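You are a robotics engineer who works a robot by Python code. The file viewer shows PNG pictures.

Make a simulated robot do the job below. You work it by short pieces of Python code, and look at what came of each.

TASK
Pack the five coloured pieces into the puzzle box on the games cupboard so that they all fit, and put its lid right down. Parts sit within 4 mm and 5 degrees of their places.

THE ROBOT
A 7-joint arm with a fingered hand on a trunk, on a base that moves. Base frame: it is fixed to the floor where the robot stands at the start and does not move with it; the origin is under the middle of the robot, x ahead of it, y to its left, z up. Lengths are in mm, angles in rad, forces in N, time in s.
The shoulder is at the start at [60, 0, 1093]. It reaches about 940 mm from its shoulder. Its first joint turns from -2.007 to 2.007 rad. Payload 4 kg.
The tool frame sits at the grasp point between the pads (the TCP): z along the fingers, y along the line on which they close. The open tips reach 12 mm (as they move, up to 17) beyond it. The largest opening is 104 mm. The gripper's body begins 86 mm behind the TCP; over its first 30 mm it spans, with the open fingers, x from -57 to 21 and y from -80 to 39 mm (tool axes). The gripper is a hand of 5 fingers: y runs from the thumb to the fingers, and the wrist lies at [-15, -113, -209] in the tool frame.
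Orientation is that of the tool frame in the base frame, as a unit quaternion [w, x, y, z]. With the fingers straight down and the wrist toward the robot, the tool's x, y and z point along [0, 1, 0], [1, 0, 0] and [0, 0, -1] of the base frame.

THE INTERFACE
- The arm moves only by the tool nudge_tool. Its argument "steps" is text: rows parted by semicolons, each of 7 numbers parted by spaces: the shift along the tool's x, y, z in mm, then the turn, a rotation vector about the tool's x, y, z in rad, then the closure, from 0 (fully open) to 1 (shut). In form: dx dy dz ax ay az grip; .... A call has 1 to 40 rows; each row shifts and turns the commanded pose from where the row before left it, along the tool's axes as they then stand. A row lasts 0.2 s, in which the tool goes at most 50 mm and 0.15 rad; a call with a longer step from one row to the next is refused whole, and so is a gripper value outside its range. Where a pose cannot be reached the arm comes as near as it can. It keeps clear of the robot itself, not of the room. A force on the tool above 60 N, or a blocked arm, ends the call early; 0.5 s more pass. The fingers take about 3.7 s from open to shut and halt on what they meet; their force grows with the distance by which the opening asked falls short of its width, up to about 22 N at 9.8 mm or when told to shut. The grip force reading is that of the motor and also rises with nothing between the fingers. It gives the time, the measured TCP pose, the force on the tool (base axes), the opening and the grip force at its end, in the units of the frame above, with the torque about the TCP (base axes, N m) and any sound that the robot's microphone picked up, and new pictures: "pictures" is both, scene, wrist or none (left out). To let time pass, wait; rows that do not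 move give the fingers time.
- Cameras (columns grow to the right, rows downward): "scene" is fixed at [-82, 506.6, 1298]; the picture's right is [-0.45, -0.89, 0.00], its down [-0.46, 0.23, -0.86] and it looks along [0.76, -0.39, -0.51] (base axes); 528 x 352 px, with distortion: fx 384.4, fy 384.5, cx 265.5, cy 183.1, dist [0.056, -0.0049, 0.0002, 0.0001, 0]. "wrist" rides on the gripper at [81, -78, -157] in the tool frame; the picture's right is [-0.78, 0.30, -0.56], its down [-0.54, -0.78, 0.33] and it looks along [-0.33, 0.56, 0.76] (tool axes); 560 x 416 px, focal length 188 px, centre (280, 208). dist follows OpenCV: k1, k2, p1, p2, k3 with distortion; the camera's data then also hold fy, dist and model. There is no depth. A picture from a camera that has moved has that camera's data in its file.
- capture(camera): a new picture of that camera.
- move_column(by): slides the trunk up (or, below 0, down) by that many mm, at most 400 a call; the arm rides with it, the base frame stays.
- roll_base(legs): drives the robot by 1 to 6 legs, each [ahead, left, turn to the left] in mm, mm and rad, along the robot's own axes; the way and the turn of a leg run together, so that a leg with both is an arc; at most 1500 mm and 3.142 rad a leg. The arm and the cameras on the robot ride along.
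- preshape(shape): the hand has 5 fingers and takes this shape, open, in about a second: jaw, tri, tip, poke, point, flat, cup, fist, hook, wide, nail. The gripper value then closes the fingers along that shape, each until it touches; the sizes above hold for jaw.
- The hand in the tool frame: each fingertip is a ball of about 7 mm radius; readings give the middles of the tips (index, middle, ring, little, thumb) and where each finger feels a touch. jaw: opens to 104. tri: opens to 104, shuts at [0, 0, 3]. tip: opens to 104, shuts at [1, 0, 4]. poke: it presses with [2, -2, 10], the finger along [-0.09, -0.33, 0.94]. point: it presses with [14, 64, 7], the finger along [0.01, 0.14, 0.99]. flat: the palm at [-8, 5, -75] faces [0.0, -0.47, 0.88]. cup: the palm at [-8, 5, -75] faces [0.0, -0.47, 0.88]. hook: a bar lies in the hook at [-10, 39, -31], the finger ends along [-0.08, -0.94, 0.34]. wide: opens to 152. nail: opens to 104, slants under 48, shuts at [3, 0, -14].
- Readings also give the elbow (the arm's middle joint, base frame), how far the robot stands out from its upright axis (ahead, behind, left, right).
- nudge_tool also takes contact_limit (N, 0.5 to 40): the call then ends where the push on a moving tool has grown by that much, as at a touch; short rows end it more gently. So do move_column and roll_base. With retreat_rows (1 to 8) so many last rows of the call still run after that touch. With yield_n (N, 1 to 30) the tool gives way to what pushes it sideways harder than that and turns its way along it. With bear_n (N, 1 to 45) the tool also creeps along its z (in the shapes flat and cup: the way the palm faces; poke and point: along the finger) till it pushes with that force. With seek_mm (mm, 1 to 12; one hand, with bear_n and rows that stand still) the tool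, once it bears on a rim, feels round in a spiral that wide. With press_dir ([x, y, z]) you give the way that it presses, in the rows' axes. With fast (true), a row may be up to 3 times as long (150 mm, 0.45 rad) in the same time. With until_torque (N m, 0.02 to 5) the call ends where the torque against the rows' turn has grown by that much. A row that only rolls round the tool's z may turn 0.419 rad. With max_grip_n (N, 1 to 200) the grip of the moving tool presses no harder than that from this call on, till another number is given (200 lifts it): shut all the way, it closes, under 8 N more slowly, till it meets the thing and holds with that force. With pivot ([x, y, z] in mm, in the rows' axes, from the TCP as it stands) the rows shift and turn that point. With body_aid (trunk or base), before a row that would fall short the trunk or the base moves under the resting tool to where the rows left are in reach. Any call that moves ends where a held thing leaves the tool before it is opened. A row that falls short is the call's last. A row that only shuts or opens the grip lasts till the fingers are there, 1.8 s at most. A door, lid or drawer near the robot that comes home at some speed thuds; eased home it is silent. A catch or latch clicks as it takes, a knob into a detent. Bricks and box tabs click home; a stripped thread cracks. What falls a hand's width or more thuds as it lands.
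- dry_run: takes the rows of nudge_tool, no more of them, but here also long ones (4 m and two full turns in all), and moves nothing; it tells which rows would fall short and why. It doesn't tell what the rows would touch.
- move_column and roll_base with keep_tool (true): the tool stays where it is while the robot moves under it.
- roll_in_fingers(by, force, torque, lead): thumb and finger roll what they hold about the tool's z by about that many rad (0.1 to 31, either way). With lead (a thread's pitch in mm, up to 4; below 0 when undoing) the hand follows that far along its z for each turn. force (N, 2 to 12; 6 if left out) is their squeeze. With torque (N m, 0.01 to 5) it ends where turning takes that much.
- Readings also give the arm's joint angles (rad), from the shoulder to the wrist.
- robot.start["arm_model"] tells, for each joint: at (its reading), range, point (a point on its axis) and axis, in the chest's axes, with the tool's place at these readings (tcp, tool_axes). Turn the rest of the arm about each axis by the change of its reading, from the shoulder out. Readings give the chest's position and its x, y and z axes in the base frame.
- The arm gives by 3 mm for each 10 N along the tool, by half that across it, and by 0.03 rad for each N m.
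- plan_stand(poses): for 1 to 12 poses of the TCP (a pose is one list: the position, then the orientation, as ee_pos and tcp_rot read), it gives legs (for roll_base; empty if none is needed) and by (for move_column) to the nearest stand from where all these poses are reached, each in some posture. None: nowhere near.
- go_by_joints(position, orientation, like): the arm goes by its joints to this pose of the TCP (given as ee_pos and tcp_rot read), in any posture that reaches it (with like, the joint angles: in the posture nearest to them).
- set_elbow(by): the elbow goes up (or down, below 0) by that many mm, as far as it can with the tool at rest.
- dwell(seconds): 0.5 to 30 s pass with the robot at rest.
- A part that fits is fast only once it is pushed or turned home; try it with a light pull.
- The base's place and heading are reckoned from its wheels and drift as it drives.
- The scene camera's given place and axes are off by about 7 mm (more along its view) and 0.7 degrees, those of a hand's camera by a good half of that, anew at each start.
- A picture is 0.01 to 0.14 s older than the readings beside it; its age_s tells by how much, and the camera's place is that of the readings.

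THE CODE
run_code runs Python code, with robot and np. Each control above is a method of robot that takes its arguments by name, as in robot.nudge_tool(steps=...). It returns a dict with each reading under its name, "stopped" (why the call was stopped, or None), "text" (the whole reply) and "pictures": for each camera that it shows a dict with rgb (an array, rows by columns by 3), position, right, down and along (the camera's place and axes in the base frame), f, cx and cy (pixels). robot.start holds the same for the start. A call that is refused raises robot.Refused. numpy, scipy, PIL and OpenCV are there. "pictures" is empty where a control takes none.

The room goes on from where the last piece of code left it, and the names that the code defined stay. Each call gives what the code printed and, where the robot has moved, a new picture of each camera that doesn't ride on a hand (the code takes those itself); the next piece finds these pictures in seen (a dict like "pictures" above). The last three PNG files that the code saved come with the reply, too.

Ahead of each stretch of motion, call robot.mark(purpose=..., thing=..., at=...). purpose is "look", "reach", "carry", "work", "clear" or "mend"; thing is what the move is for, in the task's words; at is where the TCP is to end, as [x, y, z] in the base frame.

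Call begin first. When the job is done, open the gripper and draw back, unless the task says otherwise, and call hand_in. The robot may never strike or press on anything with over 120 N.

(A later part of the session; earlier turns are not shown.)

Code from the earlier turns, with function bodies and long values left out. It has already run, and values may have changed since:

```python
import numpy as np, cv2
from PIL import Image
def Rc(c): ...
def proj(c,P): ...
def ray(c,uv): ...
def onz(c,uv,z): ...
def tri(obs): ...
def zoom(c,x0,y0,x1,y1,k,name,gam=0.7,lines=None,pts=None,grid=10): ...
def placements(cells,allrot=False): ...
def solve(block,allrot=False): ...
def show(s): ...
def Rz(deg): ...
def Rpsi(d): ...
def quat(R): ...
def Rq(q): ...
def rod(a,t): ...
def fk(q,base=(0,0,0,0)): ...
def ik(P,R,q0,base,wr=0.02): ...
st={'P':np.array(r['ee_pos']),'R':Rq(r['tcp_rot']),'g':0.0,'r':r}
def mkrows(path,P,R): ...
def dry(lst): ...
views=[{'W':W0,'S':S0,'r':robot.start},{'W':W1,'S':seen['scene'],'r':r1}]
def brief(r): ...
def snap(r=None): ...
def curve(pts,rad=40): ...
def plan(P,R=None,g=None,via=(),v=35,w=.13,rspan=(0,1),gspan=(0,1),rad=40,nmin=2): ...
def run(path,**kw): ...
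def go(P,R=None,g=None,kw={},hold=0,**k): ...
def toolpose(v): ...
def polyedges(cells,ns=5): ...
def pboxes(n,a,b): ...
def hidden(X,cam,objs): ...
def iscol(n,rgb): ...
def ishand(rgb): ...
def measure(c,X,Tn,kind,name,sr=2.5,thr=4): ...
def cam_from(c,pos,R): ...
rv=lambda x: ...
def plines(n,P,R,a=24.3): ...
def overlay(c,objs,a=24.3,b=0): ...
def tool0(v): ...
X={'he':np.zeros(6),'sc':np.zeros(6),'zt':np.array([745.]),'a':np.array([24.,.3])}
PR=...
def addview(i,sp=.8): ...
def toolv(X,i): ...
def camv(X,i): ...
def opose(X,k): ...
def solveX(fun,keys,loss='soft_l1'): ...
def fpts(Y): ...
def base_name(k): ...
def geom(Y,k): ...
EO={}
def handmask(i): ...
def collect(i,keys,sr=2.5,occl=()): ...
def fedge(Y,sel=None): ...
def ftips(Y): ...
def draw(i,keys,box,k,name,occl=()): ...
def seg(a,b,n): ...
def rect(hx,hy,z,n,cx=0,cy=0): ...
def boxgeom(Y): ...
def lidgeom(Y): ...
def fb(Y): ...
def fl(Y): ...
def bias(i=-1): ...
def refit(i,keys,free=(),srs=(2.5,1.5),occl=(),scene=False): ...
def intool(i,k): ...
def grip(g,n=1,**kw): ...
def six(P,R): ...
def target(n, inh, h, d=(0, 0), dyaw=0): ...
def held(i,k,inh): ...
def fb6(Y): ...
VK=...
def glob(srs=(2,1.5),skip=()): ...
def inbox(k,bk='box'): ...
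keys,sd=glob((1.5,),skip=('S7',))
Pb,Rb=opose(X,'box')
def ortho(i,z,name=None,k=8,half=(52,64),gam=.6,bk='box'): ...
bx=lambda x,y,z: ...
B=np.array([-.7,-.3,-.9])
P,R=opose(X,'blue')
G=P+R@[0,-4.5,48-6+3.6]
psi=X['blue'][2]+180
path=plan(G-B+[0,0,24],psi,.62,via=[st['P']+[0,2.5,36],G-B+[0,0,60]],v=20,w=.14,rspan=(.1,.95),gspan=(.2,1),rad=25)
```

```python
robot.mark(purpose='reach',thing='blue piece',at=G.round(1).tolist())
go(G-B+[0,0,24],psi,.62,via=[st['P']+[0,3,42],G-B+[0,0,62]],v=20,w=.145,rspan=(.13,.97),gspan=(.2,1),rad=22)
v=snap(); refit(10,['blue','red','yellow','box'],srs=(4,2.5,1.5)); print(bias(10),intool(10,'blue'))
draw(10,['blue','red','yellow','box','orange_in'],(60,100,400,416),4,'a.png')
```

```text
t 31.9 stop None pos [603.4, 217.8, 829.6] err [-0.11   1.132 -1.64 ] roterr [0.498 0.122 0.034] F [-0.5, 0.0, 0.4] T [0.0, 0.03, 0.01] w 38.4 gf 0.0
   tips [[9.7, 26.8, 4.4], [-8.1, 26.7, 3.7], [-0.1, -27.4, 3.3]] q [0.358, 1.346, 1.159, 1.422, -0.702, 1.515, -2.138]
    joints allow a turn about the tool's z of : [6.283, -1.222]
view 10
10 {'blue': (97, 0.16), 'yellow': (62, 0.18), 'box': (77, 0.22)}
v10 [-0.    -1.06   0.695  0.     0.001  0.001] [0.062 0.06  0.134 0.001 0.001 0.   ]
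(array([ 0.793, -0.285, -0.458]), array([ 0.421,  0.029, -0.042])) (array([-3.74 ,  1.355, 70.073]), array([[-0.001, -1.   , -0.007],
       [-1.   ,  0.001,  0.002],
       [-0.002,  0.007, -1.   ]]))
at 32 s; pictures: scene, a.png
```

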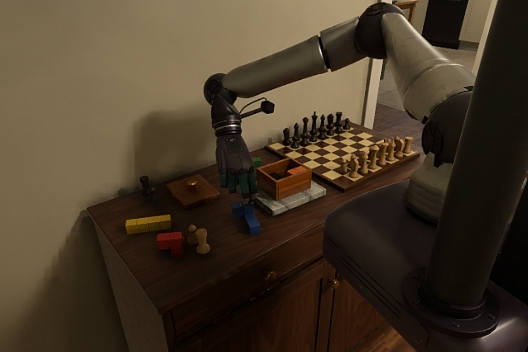

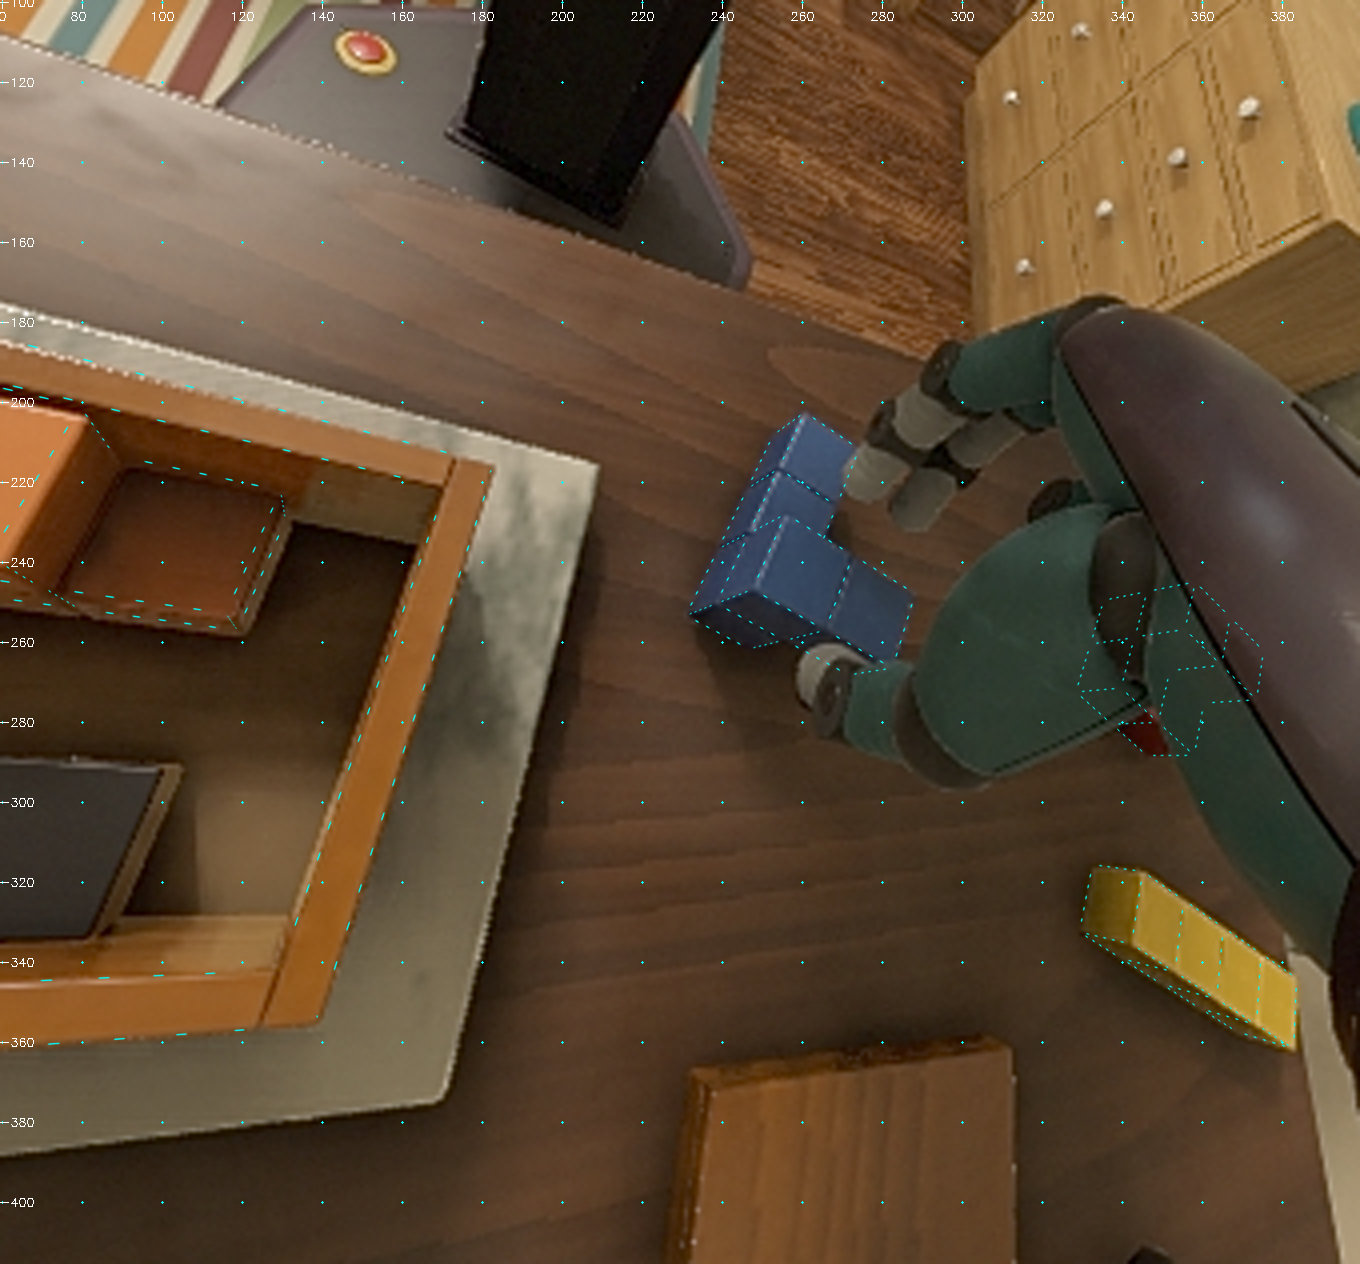

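```python
VK[10]=['blue','yellow','box','lid','orange_in']; PR['orange_in']=(X['orange_in'].copy(),np.array([3,3,3,.02,.02,3]))
keys,sd=glob((2.5,1.5),skip=('S7',))
for k in ['he','sc','zt','a','bd','ld','box','orange_in','blue','green','v10']: print(k,X[k],sd[k])
print(inbox('orange_in'),intool(10,'blue'),bias(10),ftips(X))
Pb,Rb=opose(X,'box')
ortho(10,0,'a.png',10);ortho(10,-25,'b.png',10,gam=.45);draw(10,['box','orange_in'],(0,160,200,380),6,'c.png')
```

```text
he [-0.246  0.458 -2.307  0.002 -0.002 -0.001] [0.345 0.365 0.899 0.001 0.001 0.002]
sc [ 4.001  1.955  3.409  0.003 -0.005 -0.004] [1.433 1.579 1.381 0.001 0.001 0.002]
zt [760.918] [0.988]
a [24.054  0.326] [0.047 0.021]
bd [43.234 55.288  6.552 55.007] [0.116 0.159 0.056 0.331]
ld [61.524 49.154 14.726] [0.147 0.101 0.122]
box [663.389  77.516 835.782   0.001  -0.      7.131] [0.439 0.425 0.973 0.01  0.01  0.12 ]
orange_in [643.784  51.922 788.294   0.      0.001 -82.216] [0.466 0.449 1.112 0.02  0.02  0.21 ]
blue [603.501 220.93   -9.352] [0.329 0.321 0.114]
green [797.357 104.515 -18.845] [0.588 0.523 0.288]
v10 [-0.098 -0.615  0.547 -0.001  0.002  0.   ] [0.533 0.511 0.321 0.001 0.001 0.001]
[-22.63  -22.964 -47.487   0.     -0.      0.653] (array([-3.505,  1.214, 69.742]), array([[-0.001, -1.   , -0.006],
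       [-1.   ,  0.001,  0.002],
       [-0.002,  0.006, -1.   ]])) (array([ 0.695,  0.16 , -0.606]), array([ 0.366,  0.066, -0.059])) [ 0.205 -1.449  0.811 -0.219 -0.02   0.894 -0.657 -0.179 -0.154  1.224  1.435  2.064]
at 32 s; pictures: a.png, b.png, c.png
```

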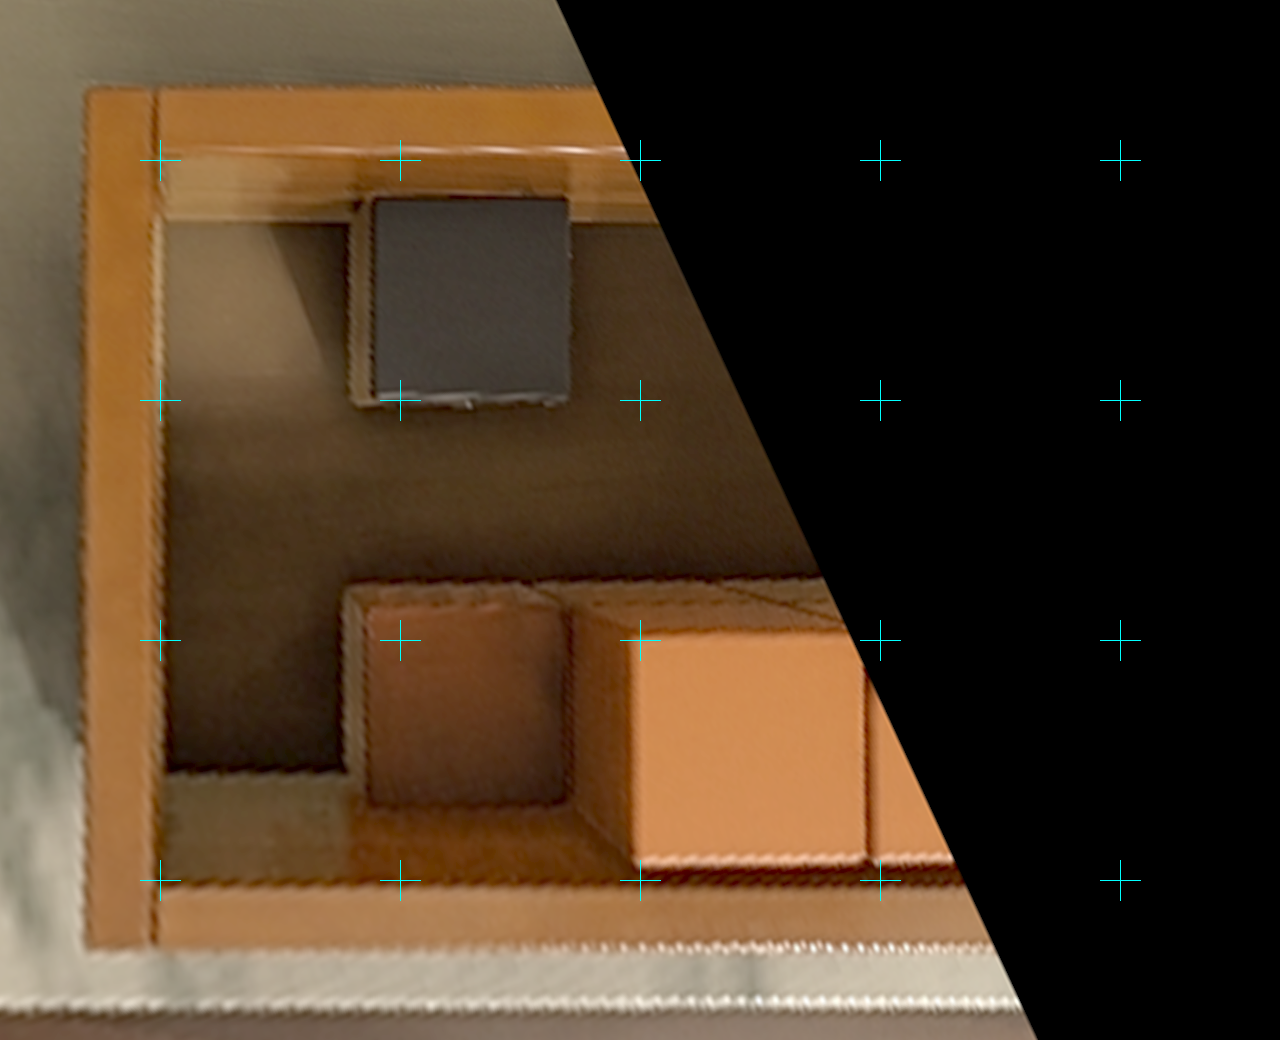

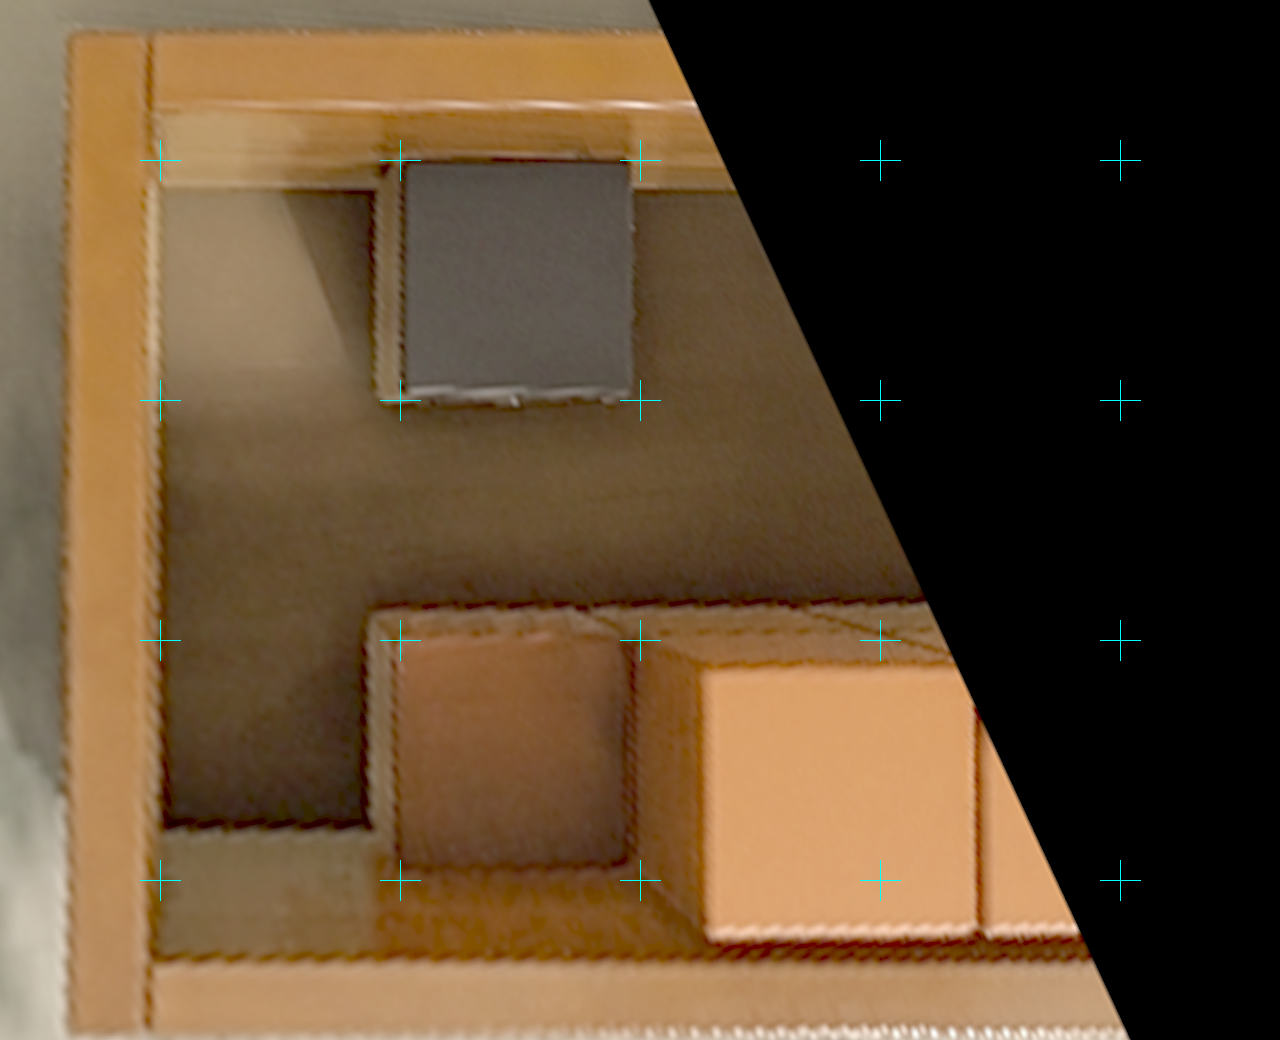

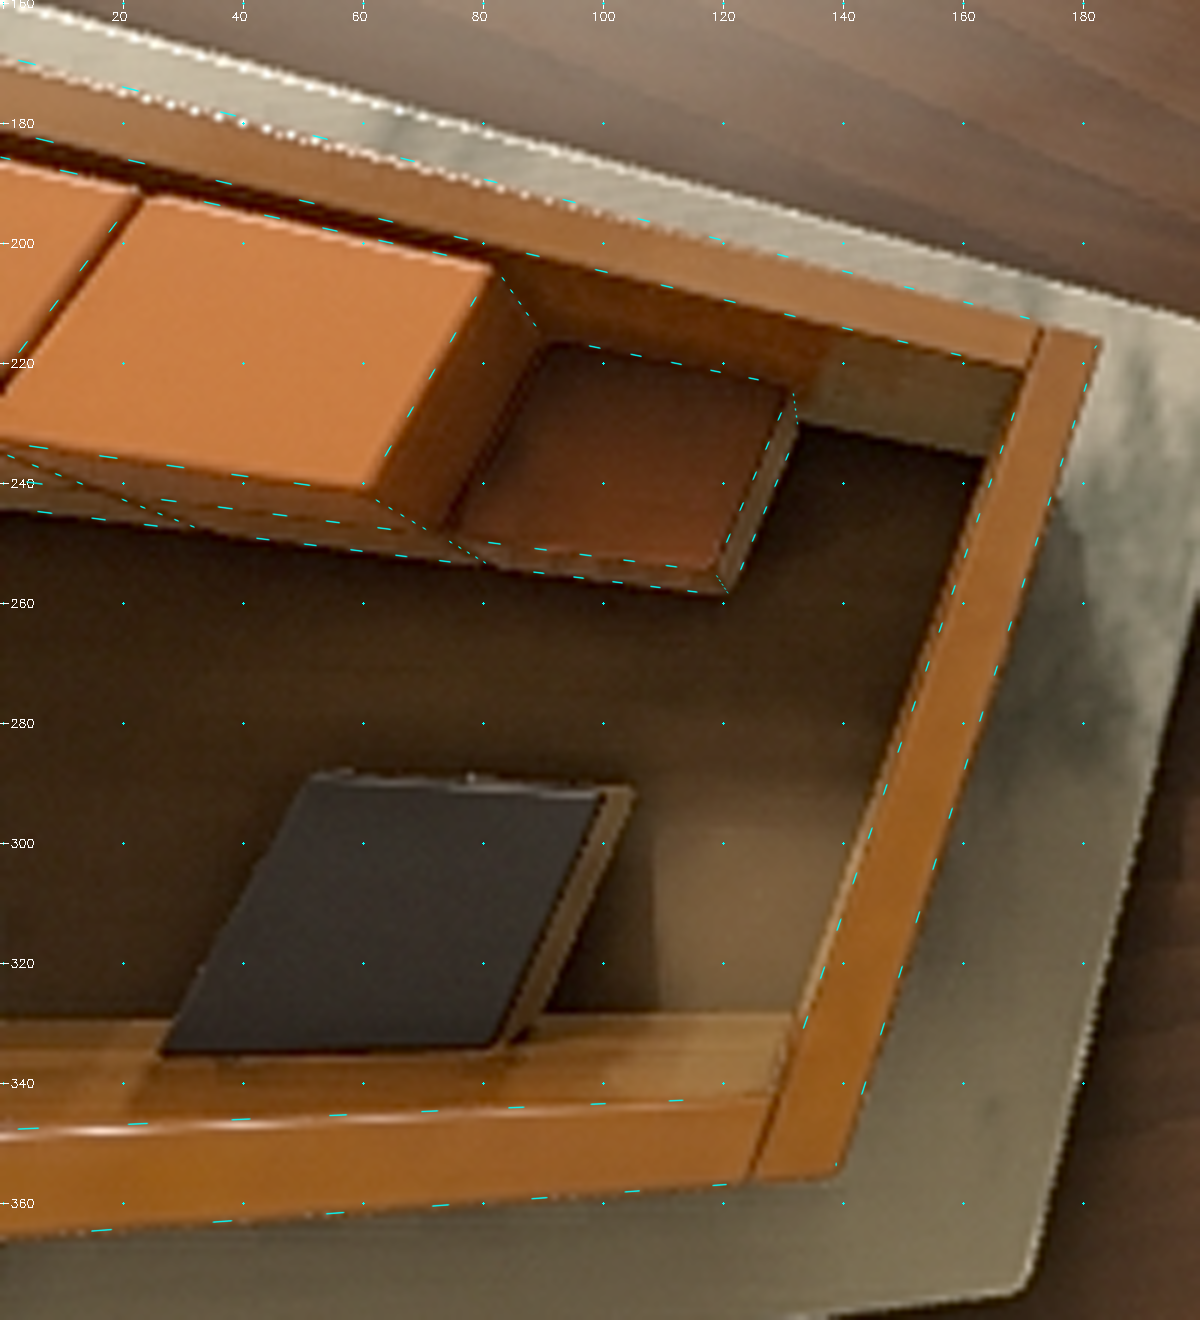

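```python
def cmd(P,R,i=-1):
    b,e=bias(i); return P-b, rv(-np.radians(e))@R
P,R=opose(X,'blue'); G=P+R@[-.4,-4.5,48-6+3.4]
Pc,Rc_=cmd(G,Rpsi(X['blue'][2]+180))
go(Pc,Rc_,.67,v=7)
v=snap(); refit(11,['blue','yellow','box'],srs=(3,2,1.5)); print(bias(11),intool(11,'blue'))
```

```text
t 33.5 stop None pos [601.9, 216.7, 806.4] err [ 0.22   0.305 -0.524] roterr [ 0.266 -0.17  -0.2  ] F [0.3, -0.9, -0.4] T [0.01, -0.02, -0.03] w 36.1 gf 0.0
   tips [[8.6, 23.9, 3.4], [-8.7, 25.4, 3.9], [-0.2, -25.0, 2.8]] q [0.346, 1.379, 1.126, 1.422, -0.73, 1.475, -2.143]
    joints allow a turn about the tool's z of : [6.283, -1.222]
view 11
11 {'blue': (84, 0.14), 'yellow': (54, 0.16), 'box': (70, 0.22)}
v11 [-0.262 -0.044 -0.475  0.     0.    -0.   ] [0.047 0.053 0.124 0.001 0.002 0.   ]
(array([ 0.171, -0.171, -1.03 ]), array([ 0.318, -0.192, -0.185])) (array([-4.917, -0.646, 44.979]), array([[-0.002, -1.   ,  0.   ],
       [-1.   ,  0.002, -0.005],
       [ 0.005, -0.   , -1.   ]]))
at 33 s; pictures: scene
```

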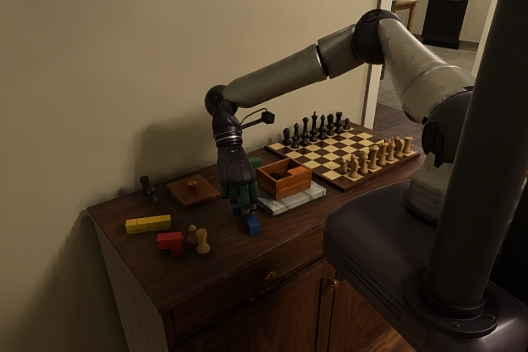

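```python
r=grip(1.0,2,max_grip_n=7)
assert 15<r['grip_width']<26
inh=intool(11,'blue'); B=np.array([-.7,-.2,-.5])
P,R=target('blue',inh,9,(0,-2.5)); print(P)
robot.mark(purpose='carry',thing='blue piece',at=target('blue',inh,-32)[0].round(1).tolist())
go(P-B,R,via=[st['P']+[0,0,92]],v=20,w=.14,rspan=(.08,1),rad=35,kw=dict(max_grip_n=10))
v=snap(); addview(12); held(12,'blue_12',inh)
refit(12,['green','lid','box','orange_in'],occl=['blue_12'],srs=(3,2))
held(12,'blue_12',inh)
refit(12,['green','lid','box','orange_in','blue_12'],free=['blue_12'],scene=True,srs=(3,2,1.5))
print(inbox('blue_12'),intool(12,'blue_12'),bias(12))
draw(12,['blue_12','box','orange_in'],(190,165,340,320),7,'a.png');draw('S12',['blue_12','box','orange_in'],(230,125,335,217),11,'b.png')
```

```text
t 35.3 stop None pos [602.0, 216.6, 806.5] err [ 0.32   0.205 -0.424] roterr [ 0.266 -0.17  -0.2  ] F [0.2, -0.2, 0.3] T [0.01, 0.03, -0.03] w 20.0 gf 7.0
   tips [[7.5, 15.6, 3.2], [-8.8, 15.7, 4.3], [0.7, -18.8, 3.3]] q [0.346, 1.379, 1.126, 1.422, -0.73, 1.475, -2.143]
    mean force : [-0.05, 0.05, 0.01]
    touch : [[8.3, 10.1, 4.8], [-8.9, 11.1, 3.8], None, None, [-0.1, -13.3, 3.0]]
    joints allow a turn about the tool's z of : [6.283, -1.222]
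[637.152 100.85  889.759]
t 40.7 stop None pos [636.2, 100.5, 890.4] err [-1.652 -0.55   0.141] roterr [ 0.207 -0.575 -0.034] F [0.4, 0.5, -0.4] T [-0.02, 0.01, 0.0] w 18.8 gf 9.8
   tips [[8.9, 15.4, 3.0], [-9.0, 14.9, 2.9], [0.7, -18.8, 3.3]] q [0.204, 0.445, 0.26, 2.215, 0.185, -0.173, -0.321]
    touch : [[9.5, 10.3, 5.1], [-8.7, 11.4, 3.0], None, None, [-0.2, -12.7, 2.9]]
    joints allow a turn about the tool's z of : [3.665, -3.84]
view 12
12 {'green': (77, 0.19), 'lid': (63, 0.06), 'box': (90, 0.2)}
v12 [ 0.812 -0.068  0.087  0.001 -0.     0.003] [0.173 0.172 0.366 0.001 0.001 0.001]
12 {'green': (77, 0.18), 'lid': (63, 0.07), 'box': (90, 0.22), 'blue_12': (38, 0.16)}
S12 {'green': (59, 0.24), 'lid': (78, 0.15), 'box': (52, 0.15), 'orange_in': (31, 0.29), 'blue_12': (52, 0.15)}
v12 [ 0.857  0.036  0.096  0.001 -0.     0.003] [0.174 0.164 0.342 0.001 0.001 0.001]
blue_12 [ 636.324   93.942  845.918    1.725    1.021 -172.044] [0.432 0.417 0.468 0.521 0.395 0.311]
[-24.816  19.659  10.136  -1.726  -1.02    0.826] (array([-6.406, -1.109, 44.048]), array([[-0.014, -0.999,  0.033],
       [-1.   ,  0.014, -0.013],
       [ 0.012, -0.033, -0.999]])) (array([-1.451, -0.765, -0.269]), array([ 0.222, -0.555,  0.146]))
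at 41 s; pictures: scene, a.png, b.png
```

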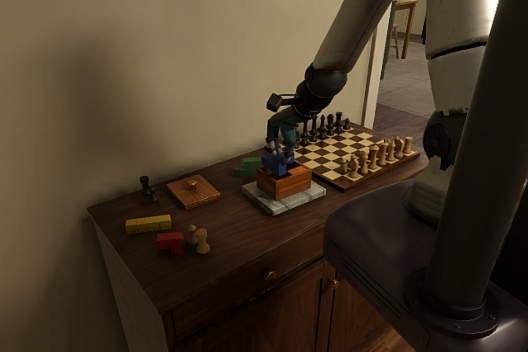

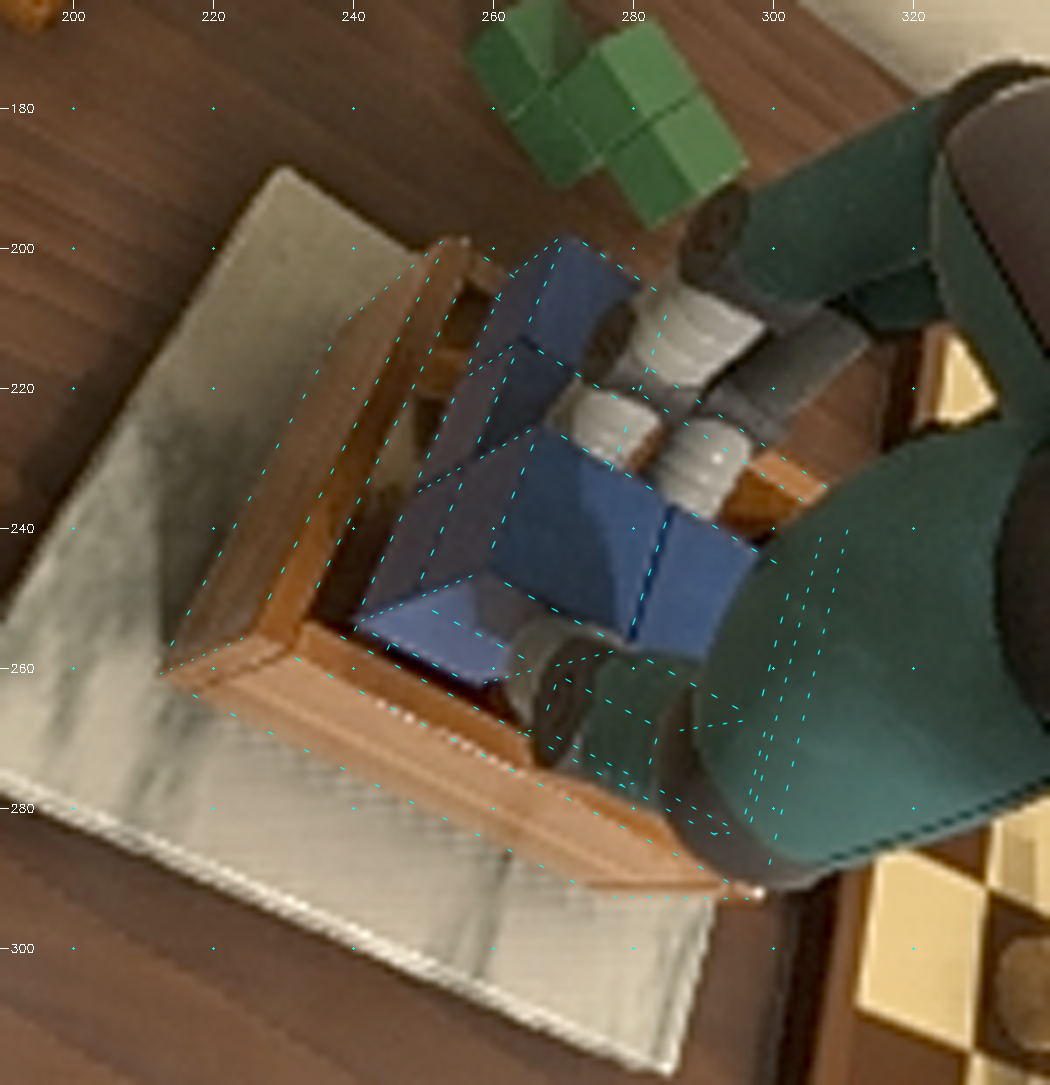

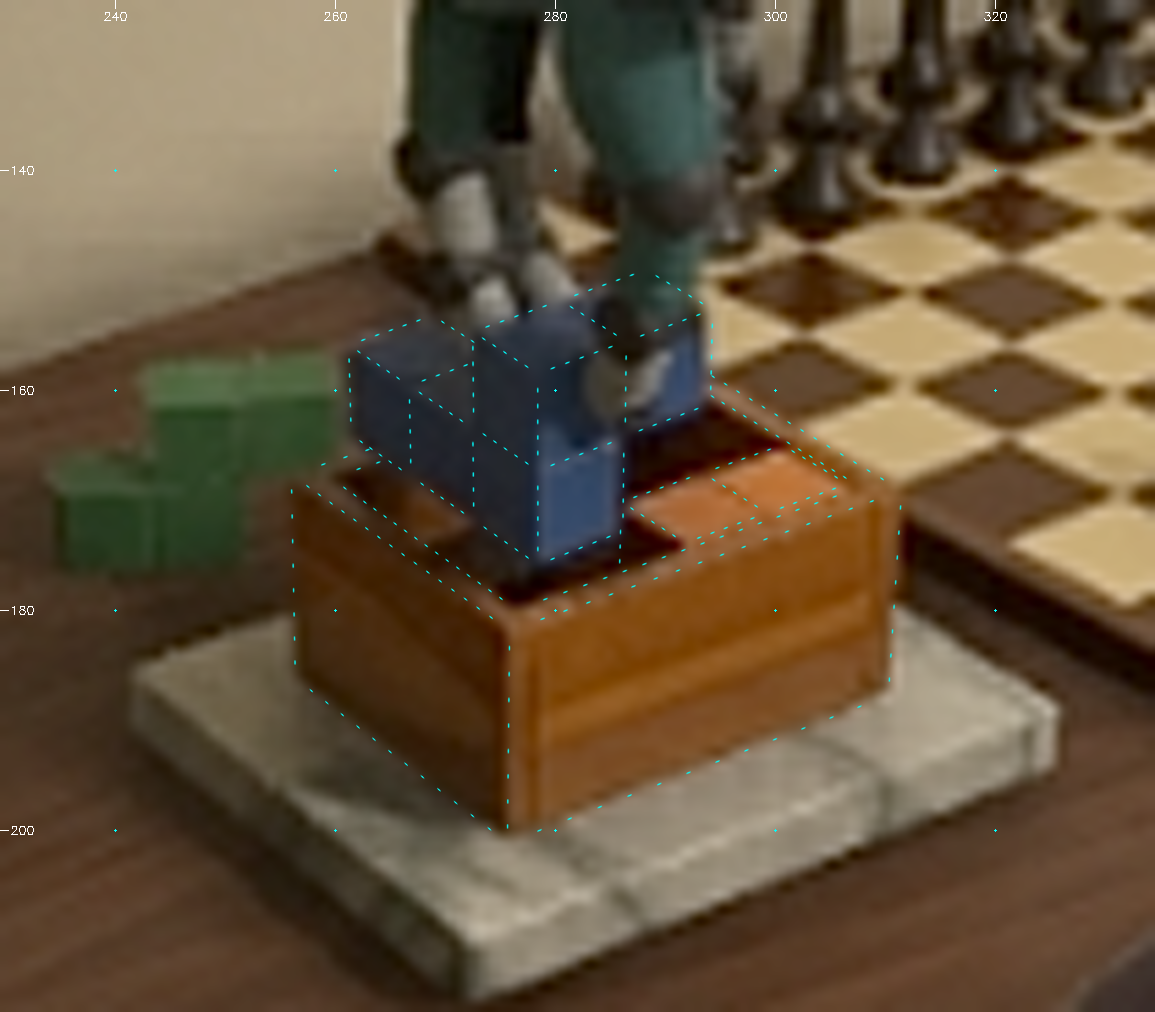

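```python
_isc=iscol
def iscol(n,rgb):
    hsv=cv2.cvtColor(np.clip(rgb,0,255).astype(np.float32).reshape(-1,1,3)/255,cv2.COLOR_RGB2HSV)[:,0]; h,s,v=hsv.T
    if n=='blue': return (h>198)&(h<290)&(s>.12)
    if n=='green': return (h>70)&(h<145)&(s>.35)
    return _isc(n,rgb)
measure.__defaults__=(2.5,2.5)
refit(12,['green','lid','box','blue_12'],free=['blue_12'],scene=True,srs=(2,1.5))
print(inbox('blue_12'),intool(12,'blue_12'))
a_=X['blue_12'].copy()
refit(12,['green','lid','box','blue_12'],free=['blue_12'],scene=False,srs=(2,1.5))
print(inbox('blue_12'),intool(12,'blue_12'))
draw(12,['blue_12','box'],(215,185,310,280),11,'a.png')
X['blue_12']=a_
```

```text
12 {'green': (81, 0.2), 'lid': (63, 0.07), 'box': (91, 0.21), 'blue_12': (58, 0.17)}
S12 {'orange_in': (31, 0.29), 'green': (66, 0.24), 'lid': (80, 0.16), 'box': (52, 0.15), 'blue_12': (89, 0.2)}
v12 [ 0.892  0.018  0.041  0.001 -0.     0.003] [0.173 0.16  0.336 0.001 0.001 0.001]
blue_12 [ 636.344   94.181  845.877    1.37     0.833 -171.823] [0.383 0.315 0.368 0.42  0.348 0.263]
[-24.767  19.893  10.095  -1.371  -0.833   1.047] (array([-6.159, -1.09 , 44.033]), array([[-0.018, -0.999,  0.027],
       [-1.   ,  0.018, -0.009],
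       [ 0.009, -0.027, -1.   ]]))
12 {'green': (81, 0.19), 'lid': (63, 0.06), 'box': (90, 0.21), 'blue_12': (56, 0.16)}
v12 [ 0.844 -0.082  0.039  0.001 -0.     0.003] [0.176 0.172 0.365 0.001 0.001 0.001]
blue_12 [ 635.91    94.267  846.822    1.588    1.3   -171.974] [0.569 0.416 1.046 0.484 0.381 0.286]
[-25.187  20.033  11.04   -1.589  -1.299   0.895] (array([-5.935, -1.456, 43.082]), array([[-0.015, -0.999,  0.031],
       [-1.   ,  0.015, -0.017],
       [ 0.017, -0.031, -0.999]]))
at 41 s; pictures: a.png
```

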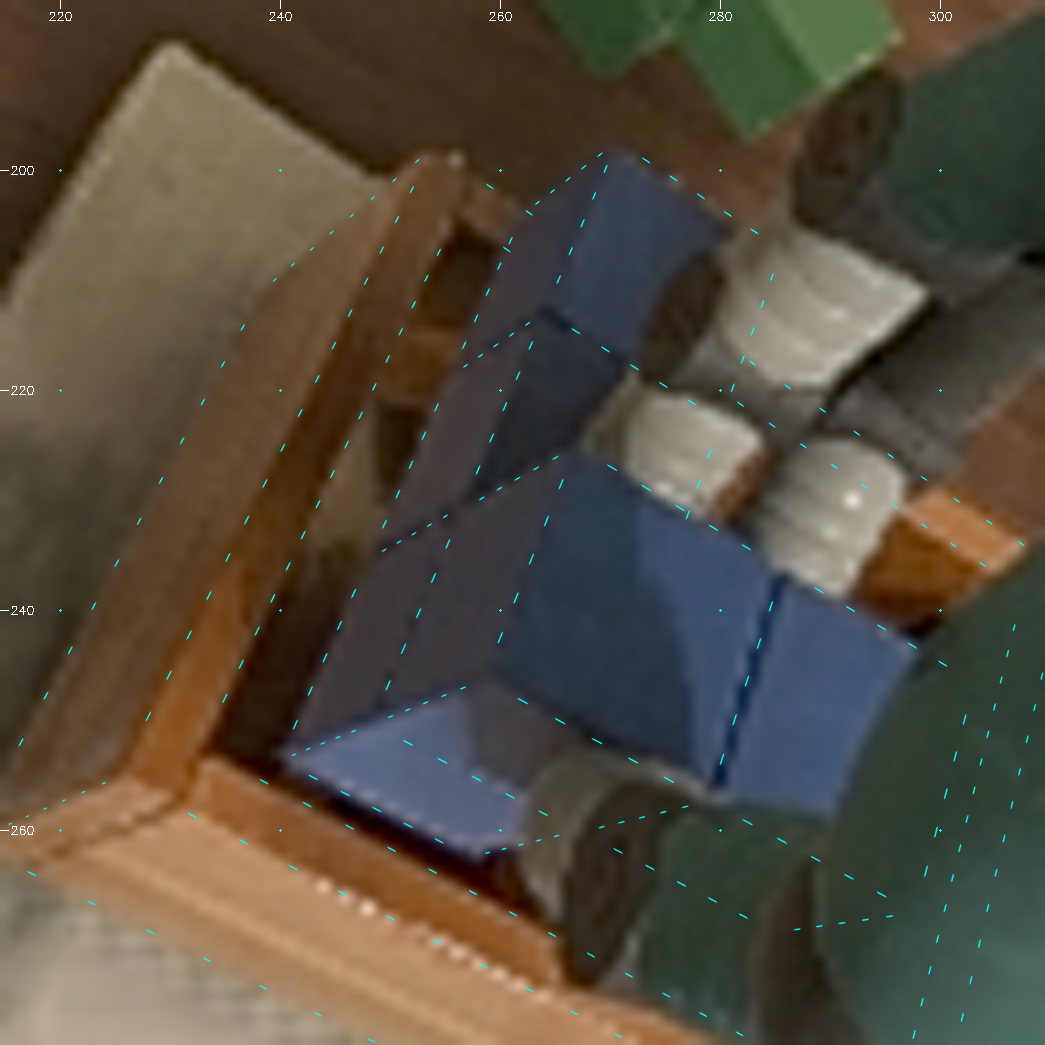

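```python
inh=intool(12,'blue_12')
def tc(n,h,d=(0,0),dyaw=0,i=-1): return cmd(*target(n,inh,h,d,dyaw),i)
def steps(n,lst,**kw): return run([(*tc(n,h,d),st['g']) for h,d in lst],**kw)
steps('blue',[(h,(0.1,-1.5)) for h in (8,6,4,2.5,1.2,0,-1.2,-2.5,-4.5,-7,-10,-13,-15)],contact_limit=3)
def look(n,static,occl=(),box=(190,165,340,320)):
    v=snap(); i=len(views)-1; addview(i); k='%s_%d'%(n,i); held(i,k,inh)
    refit(i,static,occl=[k,*occl],srs=(3,2)); held(i,k,inh); print('pred',inbox(k))
    PR[k]=(X[k].copy(),np.array([1.5,1.5,1,1.5,1.5,1.5]))
    refit(i,static+[k],free=[k],scene=True,srs=(3,2,1.5),occl=occl)
    print('fit',inbox(k),'\n',intool(i,k),bias(i))
    draw(i,[k,'box',*occl],box,7,'a.png');draw('S%d'%i,[k,'box',*occl],(230,125,335,217),10,'b.png'); return i,k
look('blue',['green','lid','box'],['orange_in'])
```

```text
t 43.7 stop None pos [638.3, 103.4, 865.7] err [-0.964  0.625  0.425] roterr [ 0.016 -0.212  0.044] F [-1.0, -0.1, -1.0] T [0.0, 0.01, 0.0] w 19.0 gf 9.8
   tips [[8.9, 15.4, 3.0], [-7.5, 15.8, 3.2], [-0.2, -18.5, 2.8]] q [0.204, 0.529, 0.264, 2.197, 0.185, -0.218, -0.311]
    touch : [[9.7, 10.0, 4.7], [-8.6, 11.1, 2.9], None, None, [0.0, -13.3, 2.4]]
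    joints allow a turn about the tool's z of : [0.524, -3.84]
view 13
13 {'green': (83, 0.23), 'lid': (63, 0.08), 'box': (85, 0.2)}
v13 [ 0.089 -1.251  0.334  0.    -0.001  0.001] [0.17  0.147 0.34  0.001 0.001 0.001]
pred [-24.     22.31  -14.59   -0.206   0.283   0.021]
13 {'green': (82, 0.23), 'lid': (63, 0.08), 'box': (85, 0.2), 'blue_13': (37, 0.22)}
S13 {'green': (69, 0.24), 'lid': (80, 0.15), 'box': (53, 0.14), 'blue_13': (54, 0.25)}
v13 [ 0.121 -1.249  0.271  0.    -0.001  0.001] [0.169 0.142 0.332 0.001 0.001 0.001]
blue_13 [ 636.987   96.577  821.366    0.387   -0.151 -172.542] [0.607 0.47  0.488 0.584 0.56  0.355]
fit [-23.832  22.191 -14.416  -0.388   0.151   0.327] 
 (array([-6.192, -0.908, 43.787]), array([[-0.023, -0.999,  0.03 ],
       [-1.   ,  0.023, -0.012],
       [ 0.011, -0.03 , -0.999]])) (array([-1.314, -0.897, -0.005]), array([ 0.02 , -0.309,  0.184]))
at 44 s; pictures: scene, a.png, b.png
```

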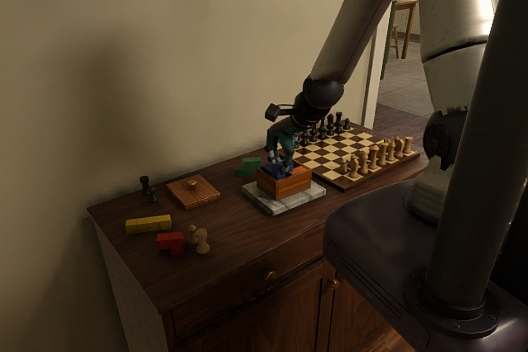

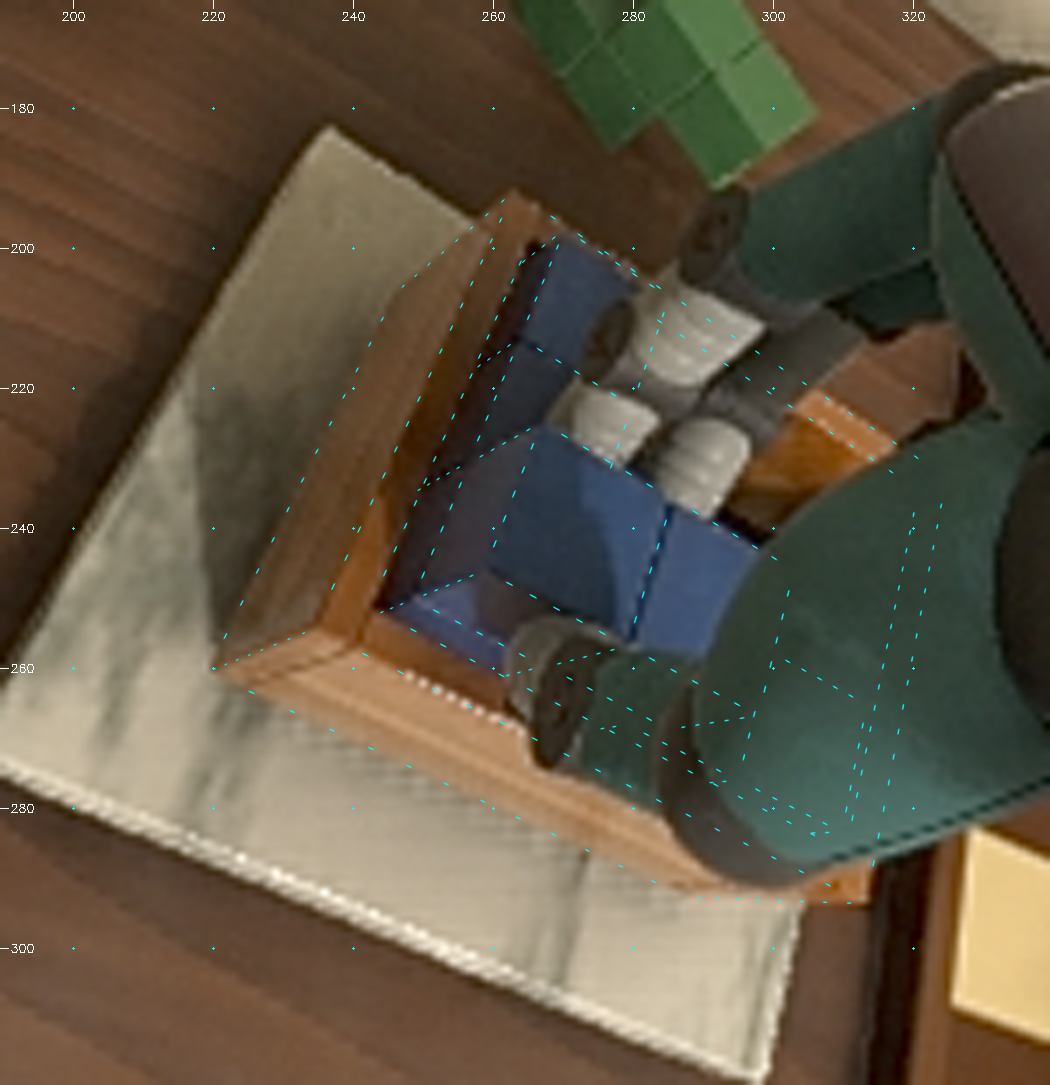

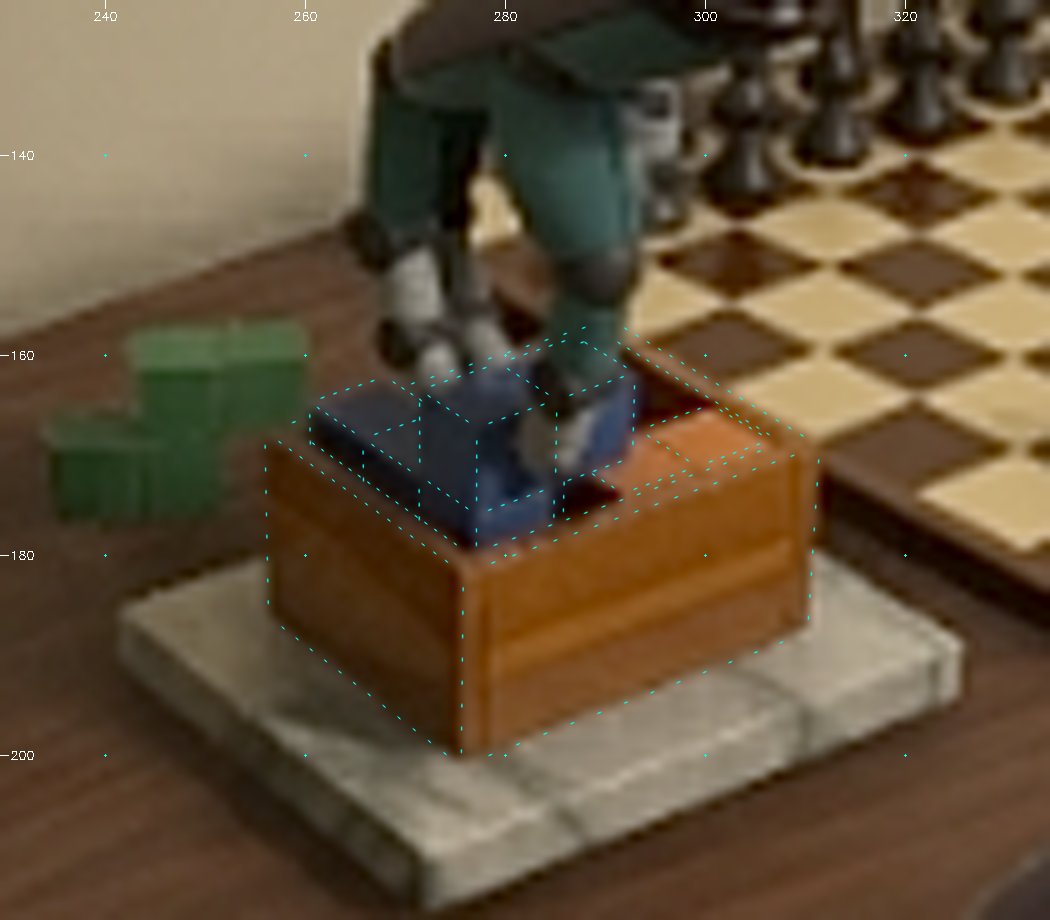

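```python
inh=intool(13,'blue_13')
r=steps('blue',[(-15.5,(0,-1)),(-17,(0,0)),(-18.5,(0,.8))]+[(h,(0,1.1)) for h in (-20,-21.2,-22.4,-23.6,-24.8,-26,-27.5,-29,-30.2,-31)],contact_limit=4)
look('blue',['green','lid','box'],['orange_in'])
```

```text
t 46.9 stop None pos [638.5, 104.9, 848.1] err [-0.188 -0.426 -0.629] roterr [-0.129 -0.497 -0.044] F [0.2, -3.1, 0.5] T [-0.04, 0.01, -0.03] w 18.8 gf 10.0
   tips [[8.9, 15.4, 3.0], [-8.8, 15.8, 4.1], [-0.1, -19.1, 2.6]] q [0.195, 0.585, 0.262, 2.197, 0.183, -0.278, -0.304]
    touch : [[8.3, 9.7, 4.5], [-8.2, 11.0, 4.5], None, None, [0.0, -13.0, 2.4]]
    joints allow a turn about the tool's z of : [0.524, -3.84]
view 14
14 {'green': (84, 0.16), 'lid': (63, 0.08), 'box': (71, 0.18)}
v14 [-0.018 -0.223  0.327  0.    -0.     0.002] [0.193 0.144 0.327 0.001 0.001 0.001]
pred [-23.935  25.237 -31.095  -0.114  -0.111  -0.249]
14 {'green': (84, 0.16), 'lid': (63, 0.09), 'box': (77, 0.18), 'blue_14': (20, 0.19)}
S14 {'green': (67, 0.25), 'lid': (79, 0.17), 'box': (51, 0.14), 'blue_14': (22, 0.26)}
v14 [ 0.029 -0.237  0.273  0.    -0.     0.002] [0.19  0.138 0.323 0.001 0.001 0.001]
blue_14 [ 636.601   98.989  804.212    0.174   -0.648 -172.538] [0.566 0.742 0.559 0.87  0.468 0.769]
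fit [-23.915  24.632 -31.57   -0.175   0.649   0.332] 
 (array([-6.793, -0.918, 44.191]), array([[-0.033, -0.999,  0.032],
       [-0.999,  0.033,  0.002],
       [-0.003, -0.032, -0.999]])) (array([-1.293, -0.695, -0.161]), array([-0.075, -0.438, -0.057]))
at 47 s; pictures: scene, a.png, b.png
```

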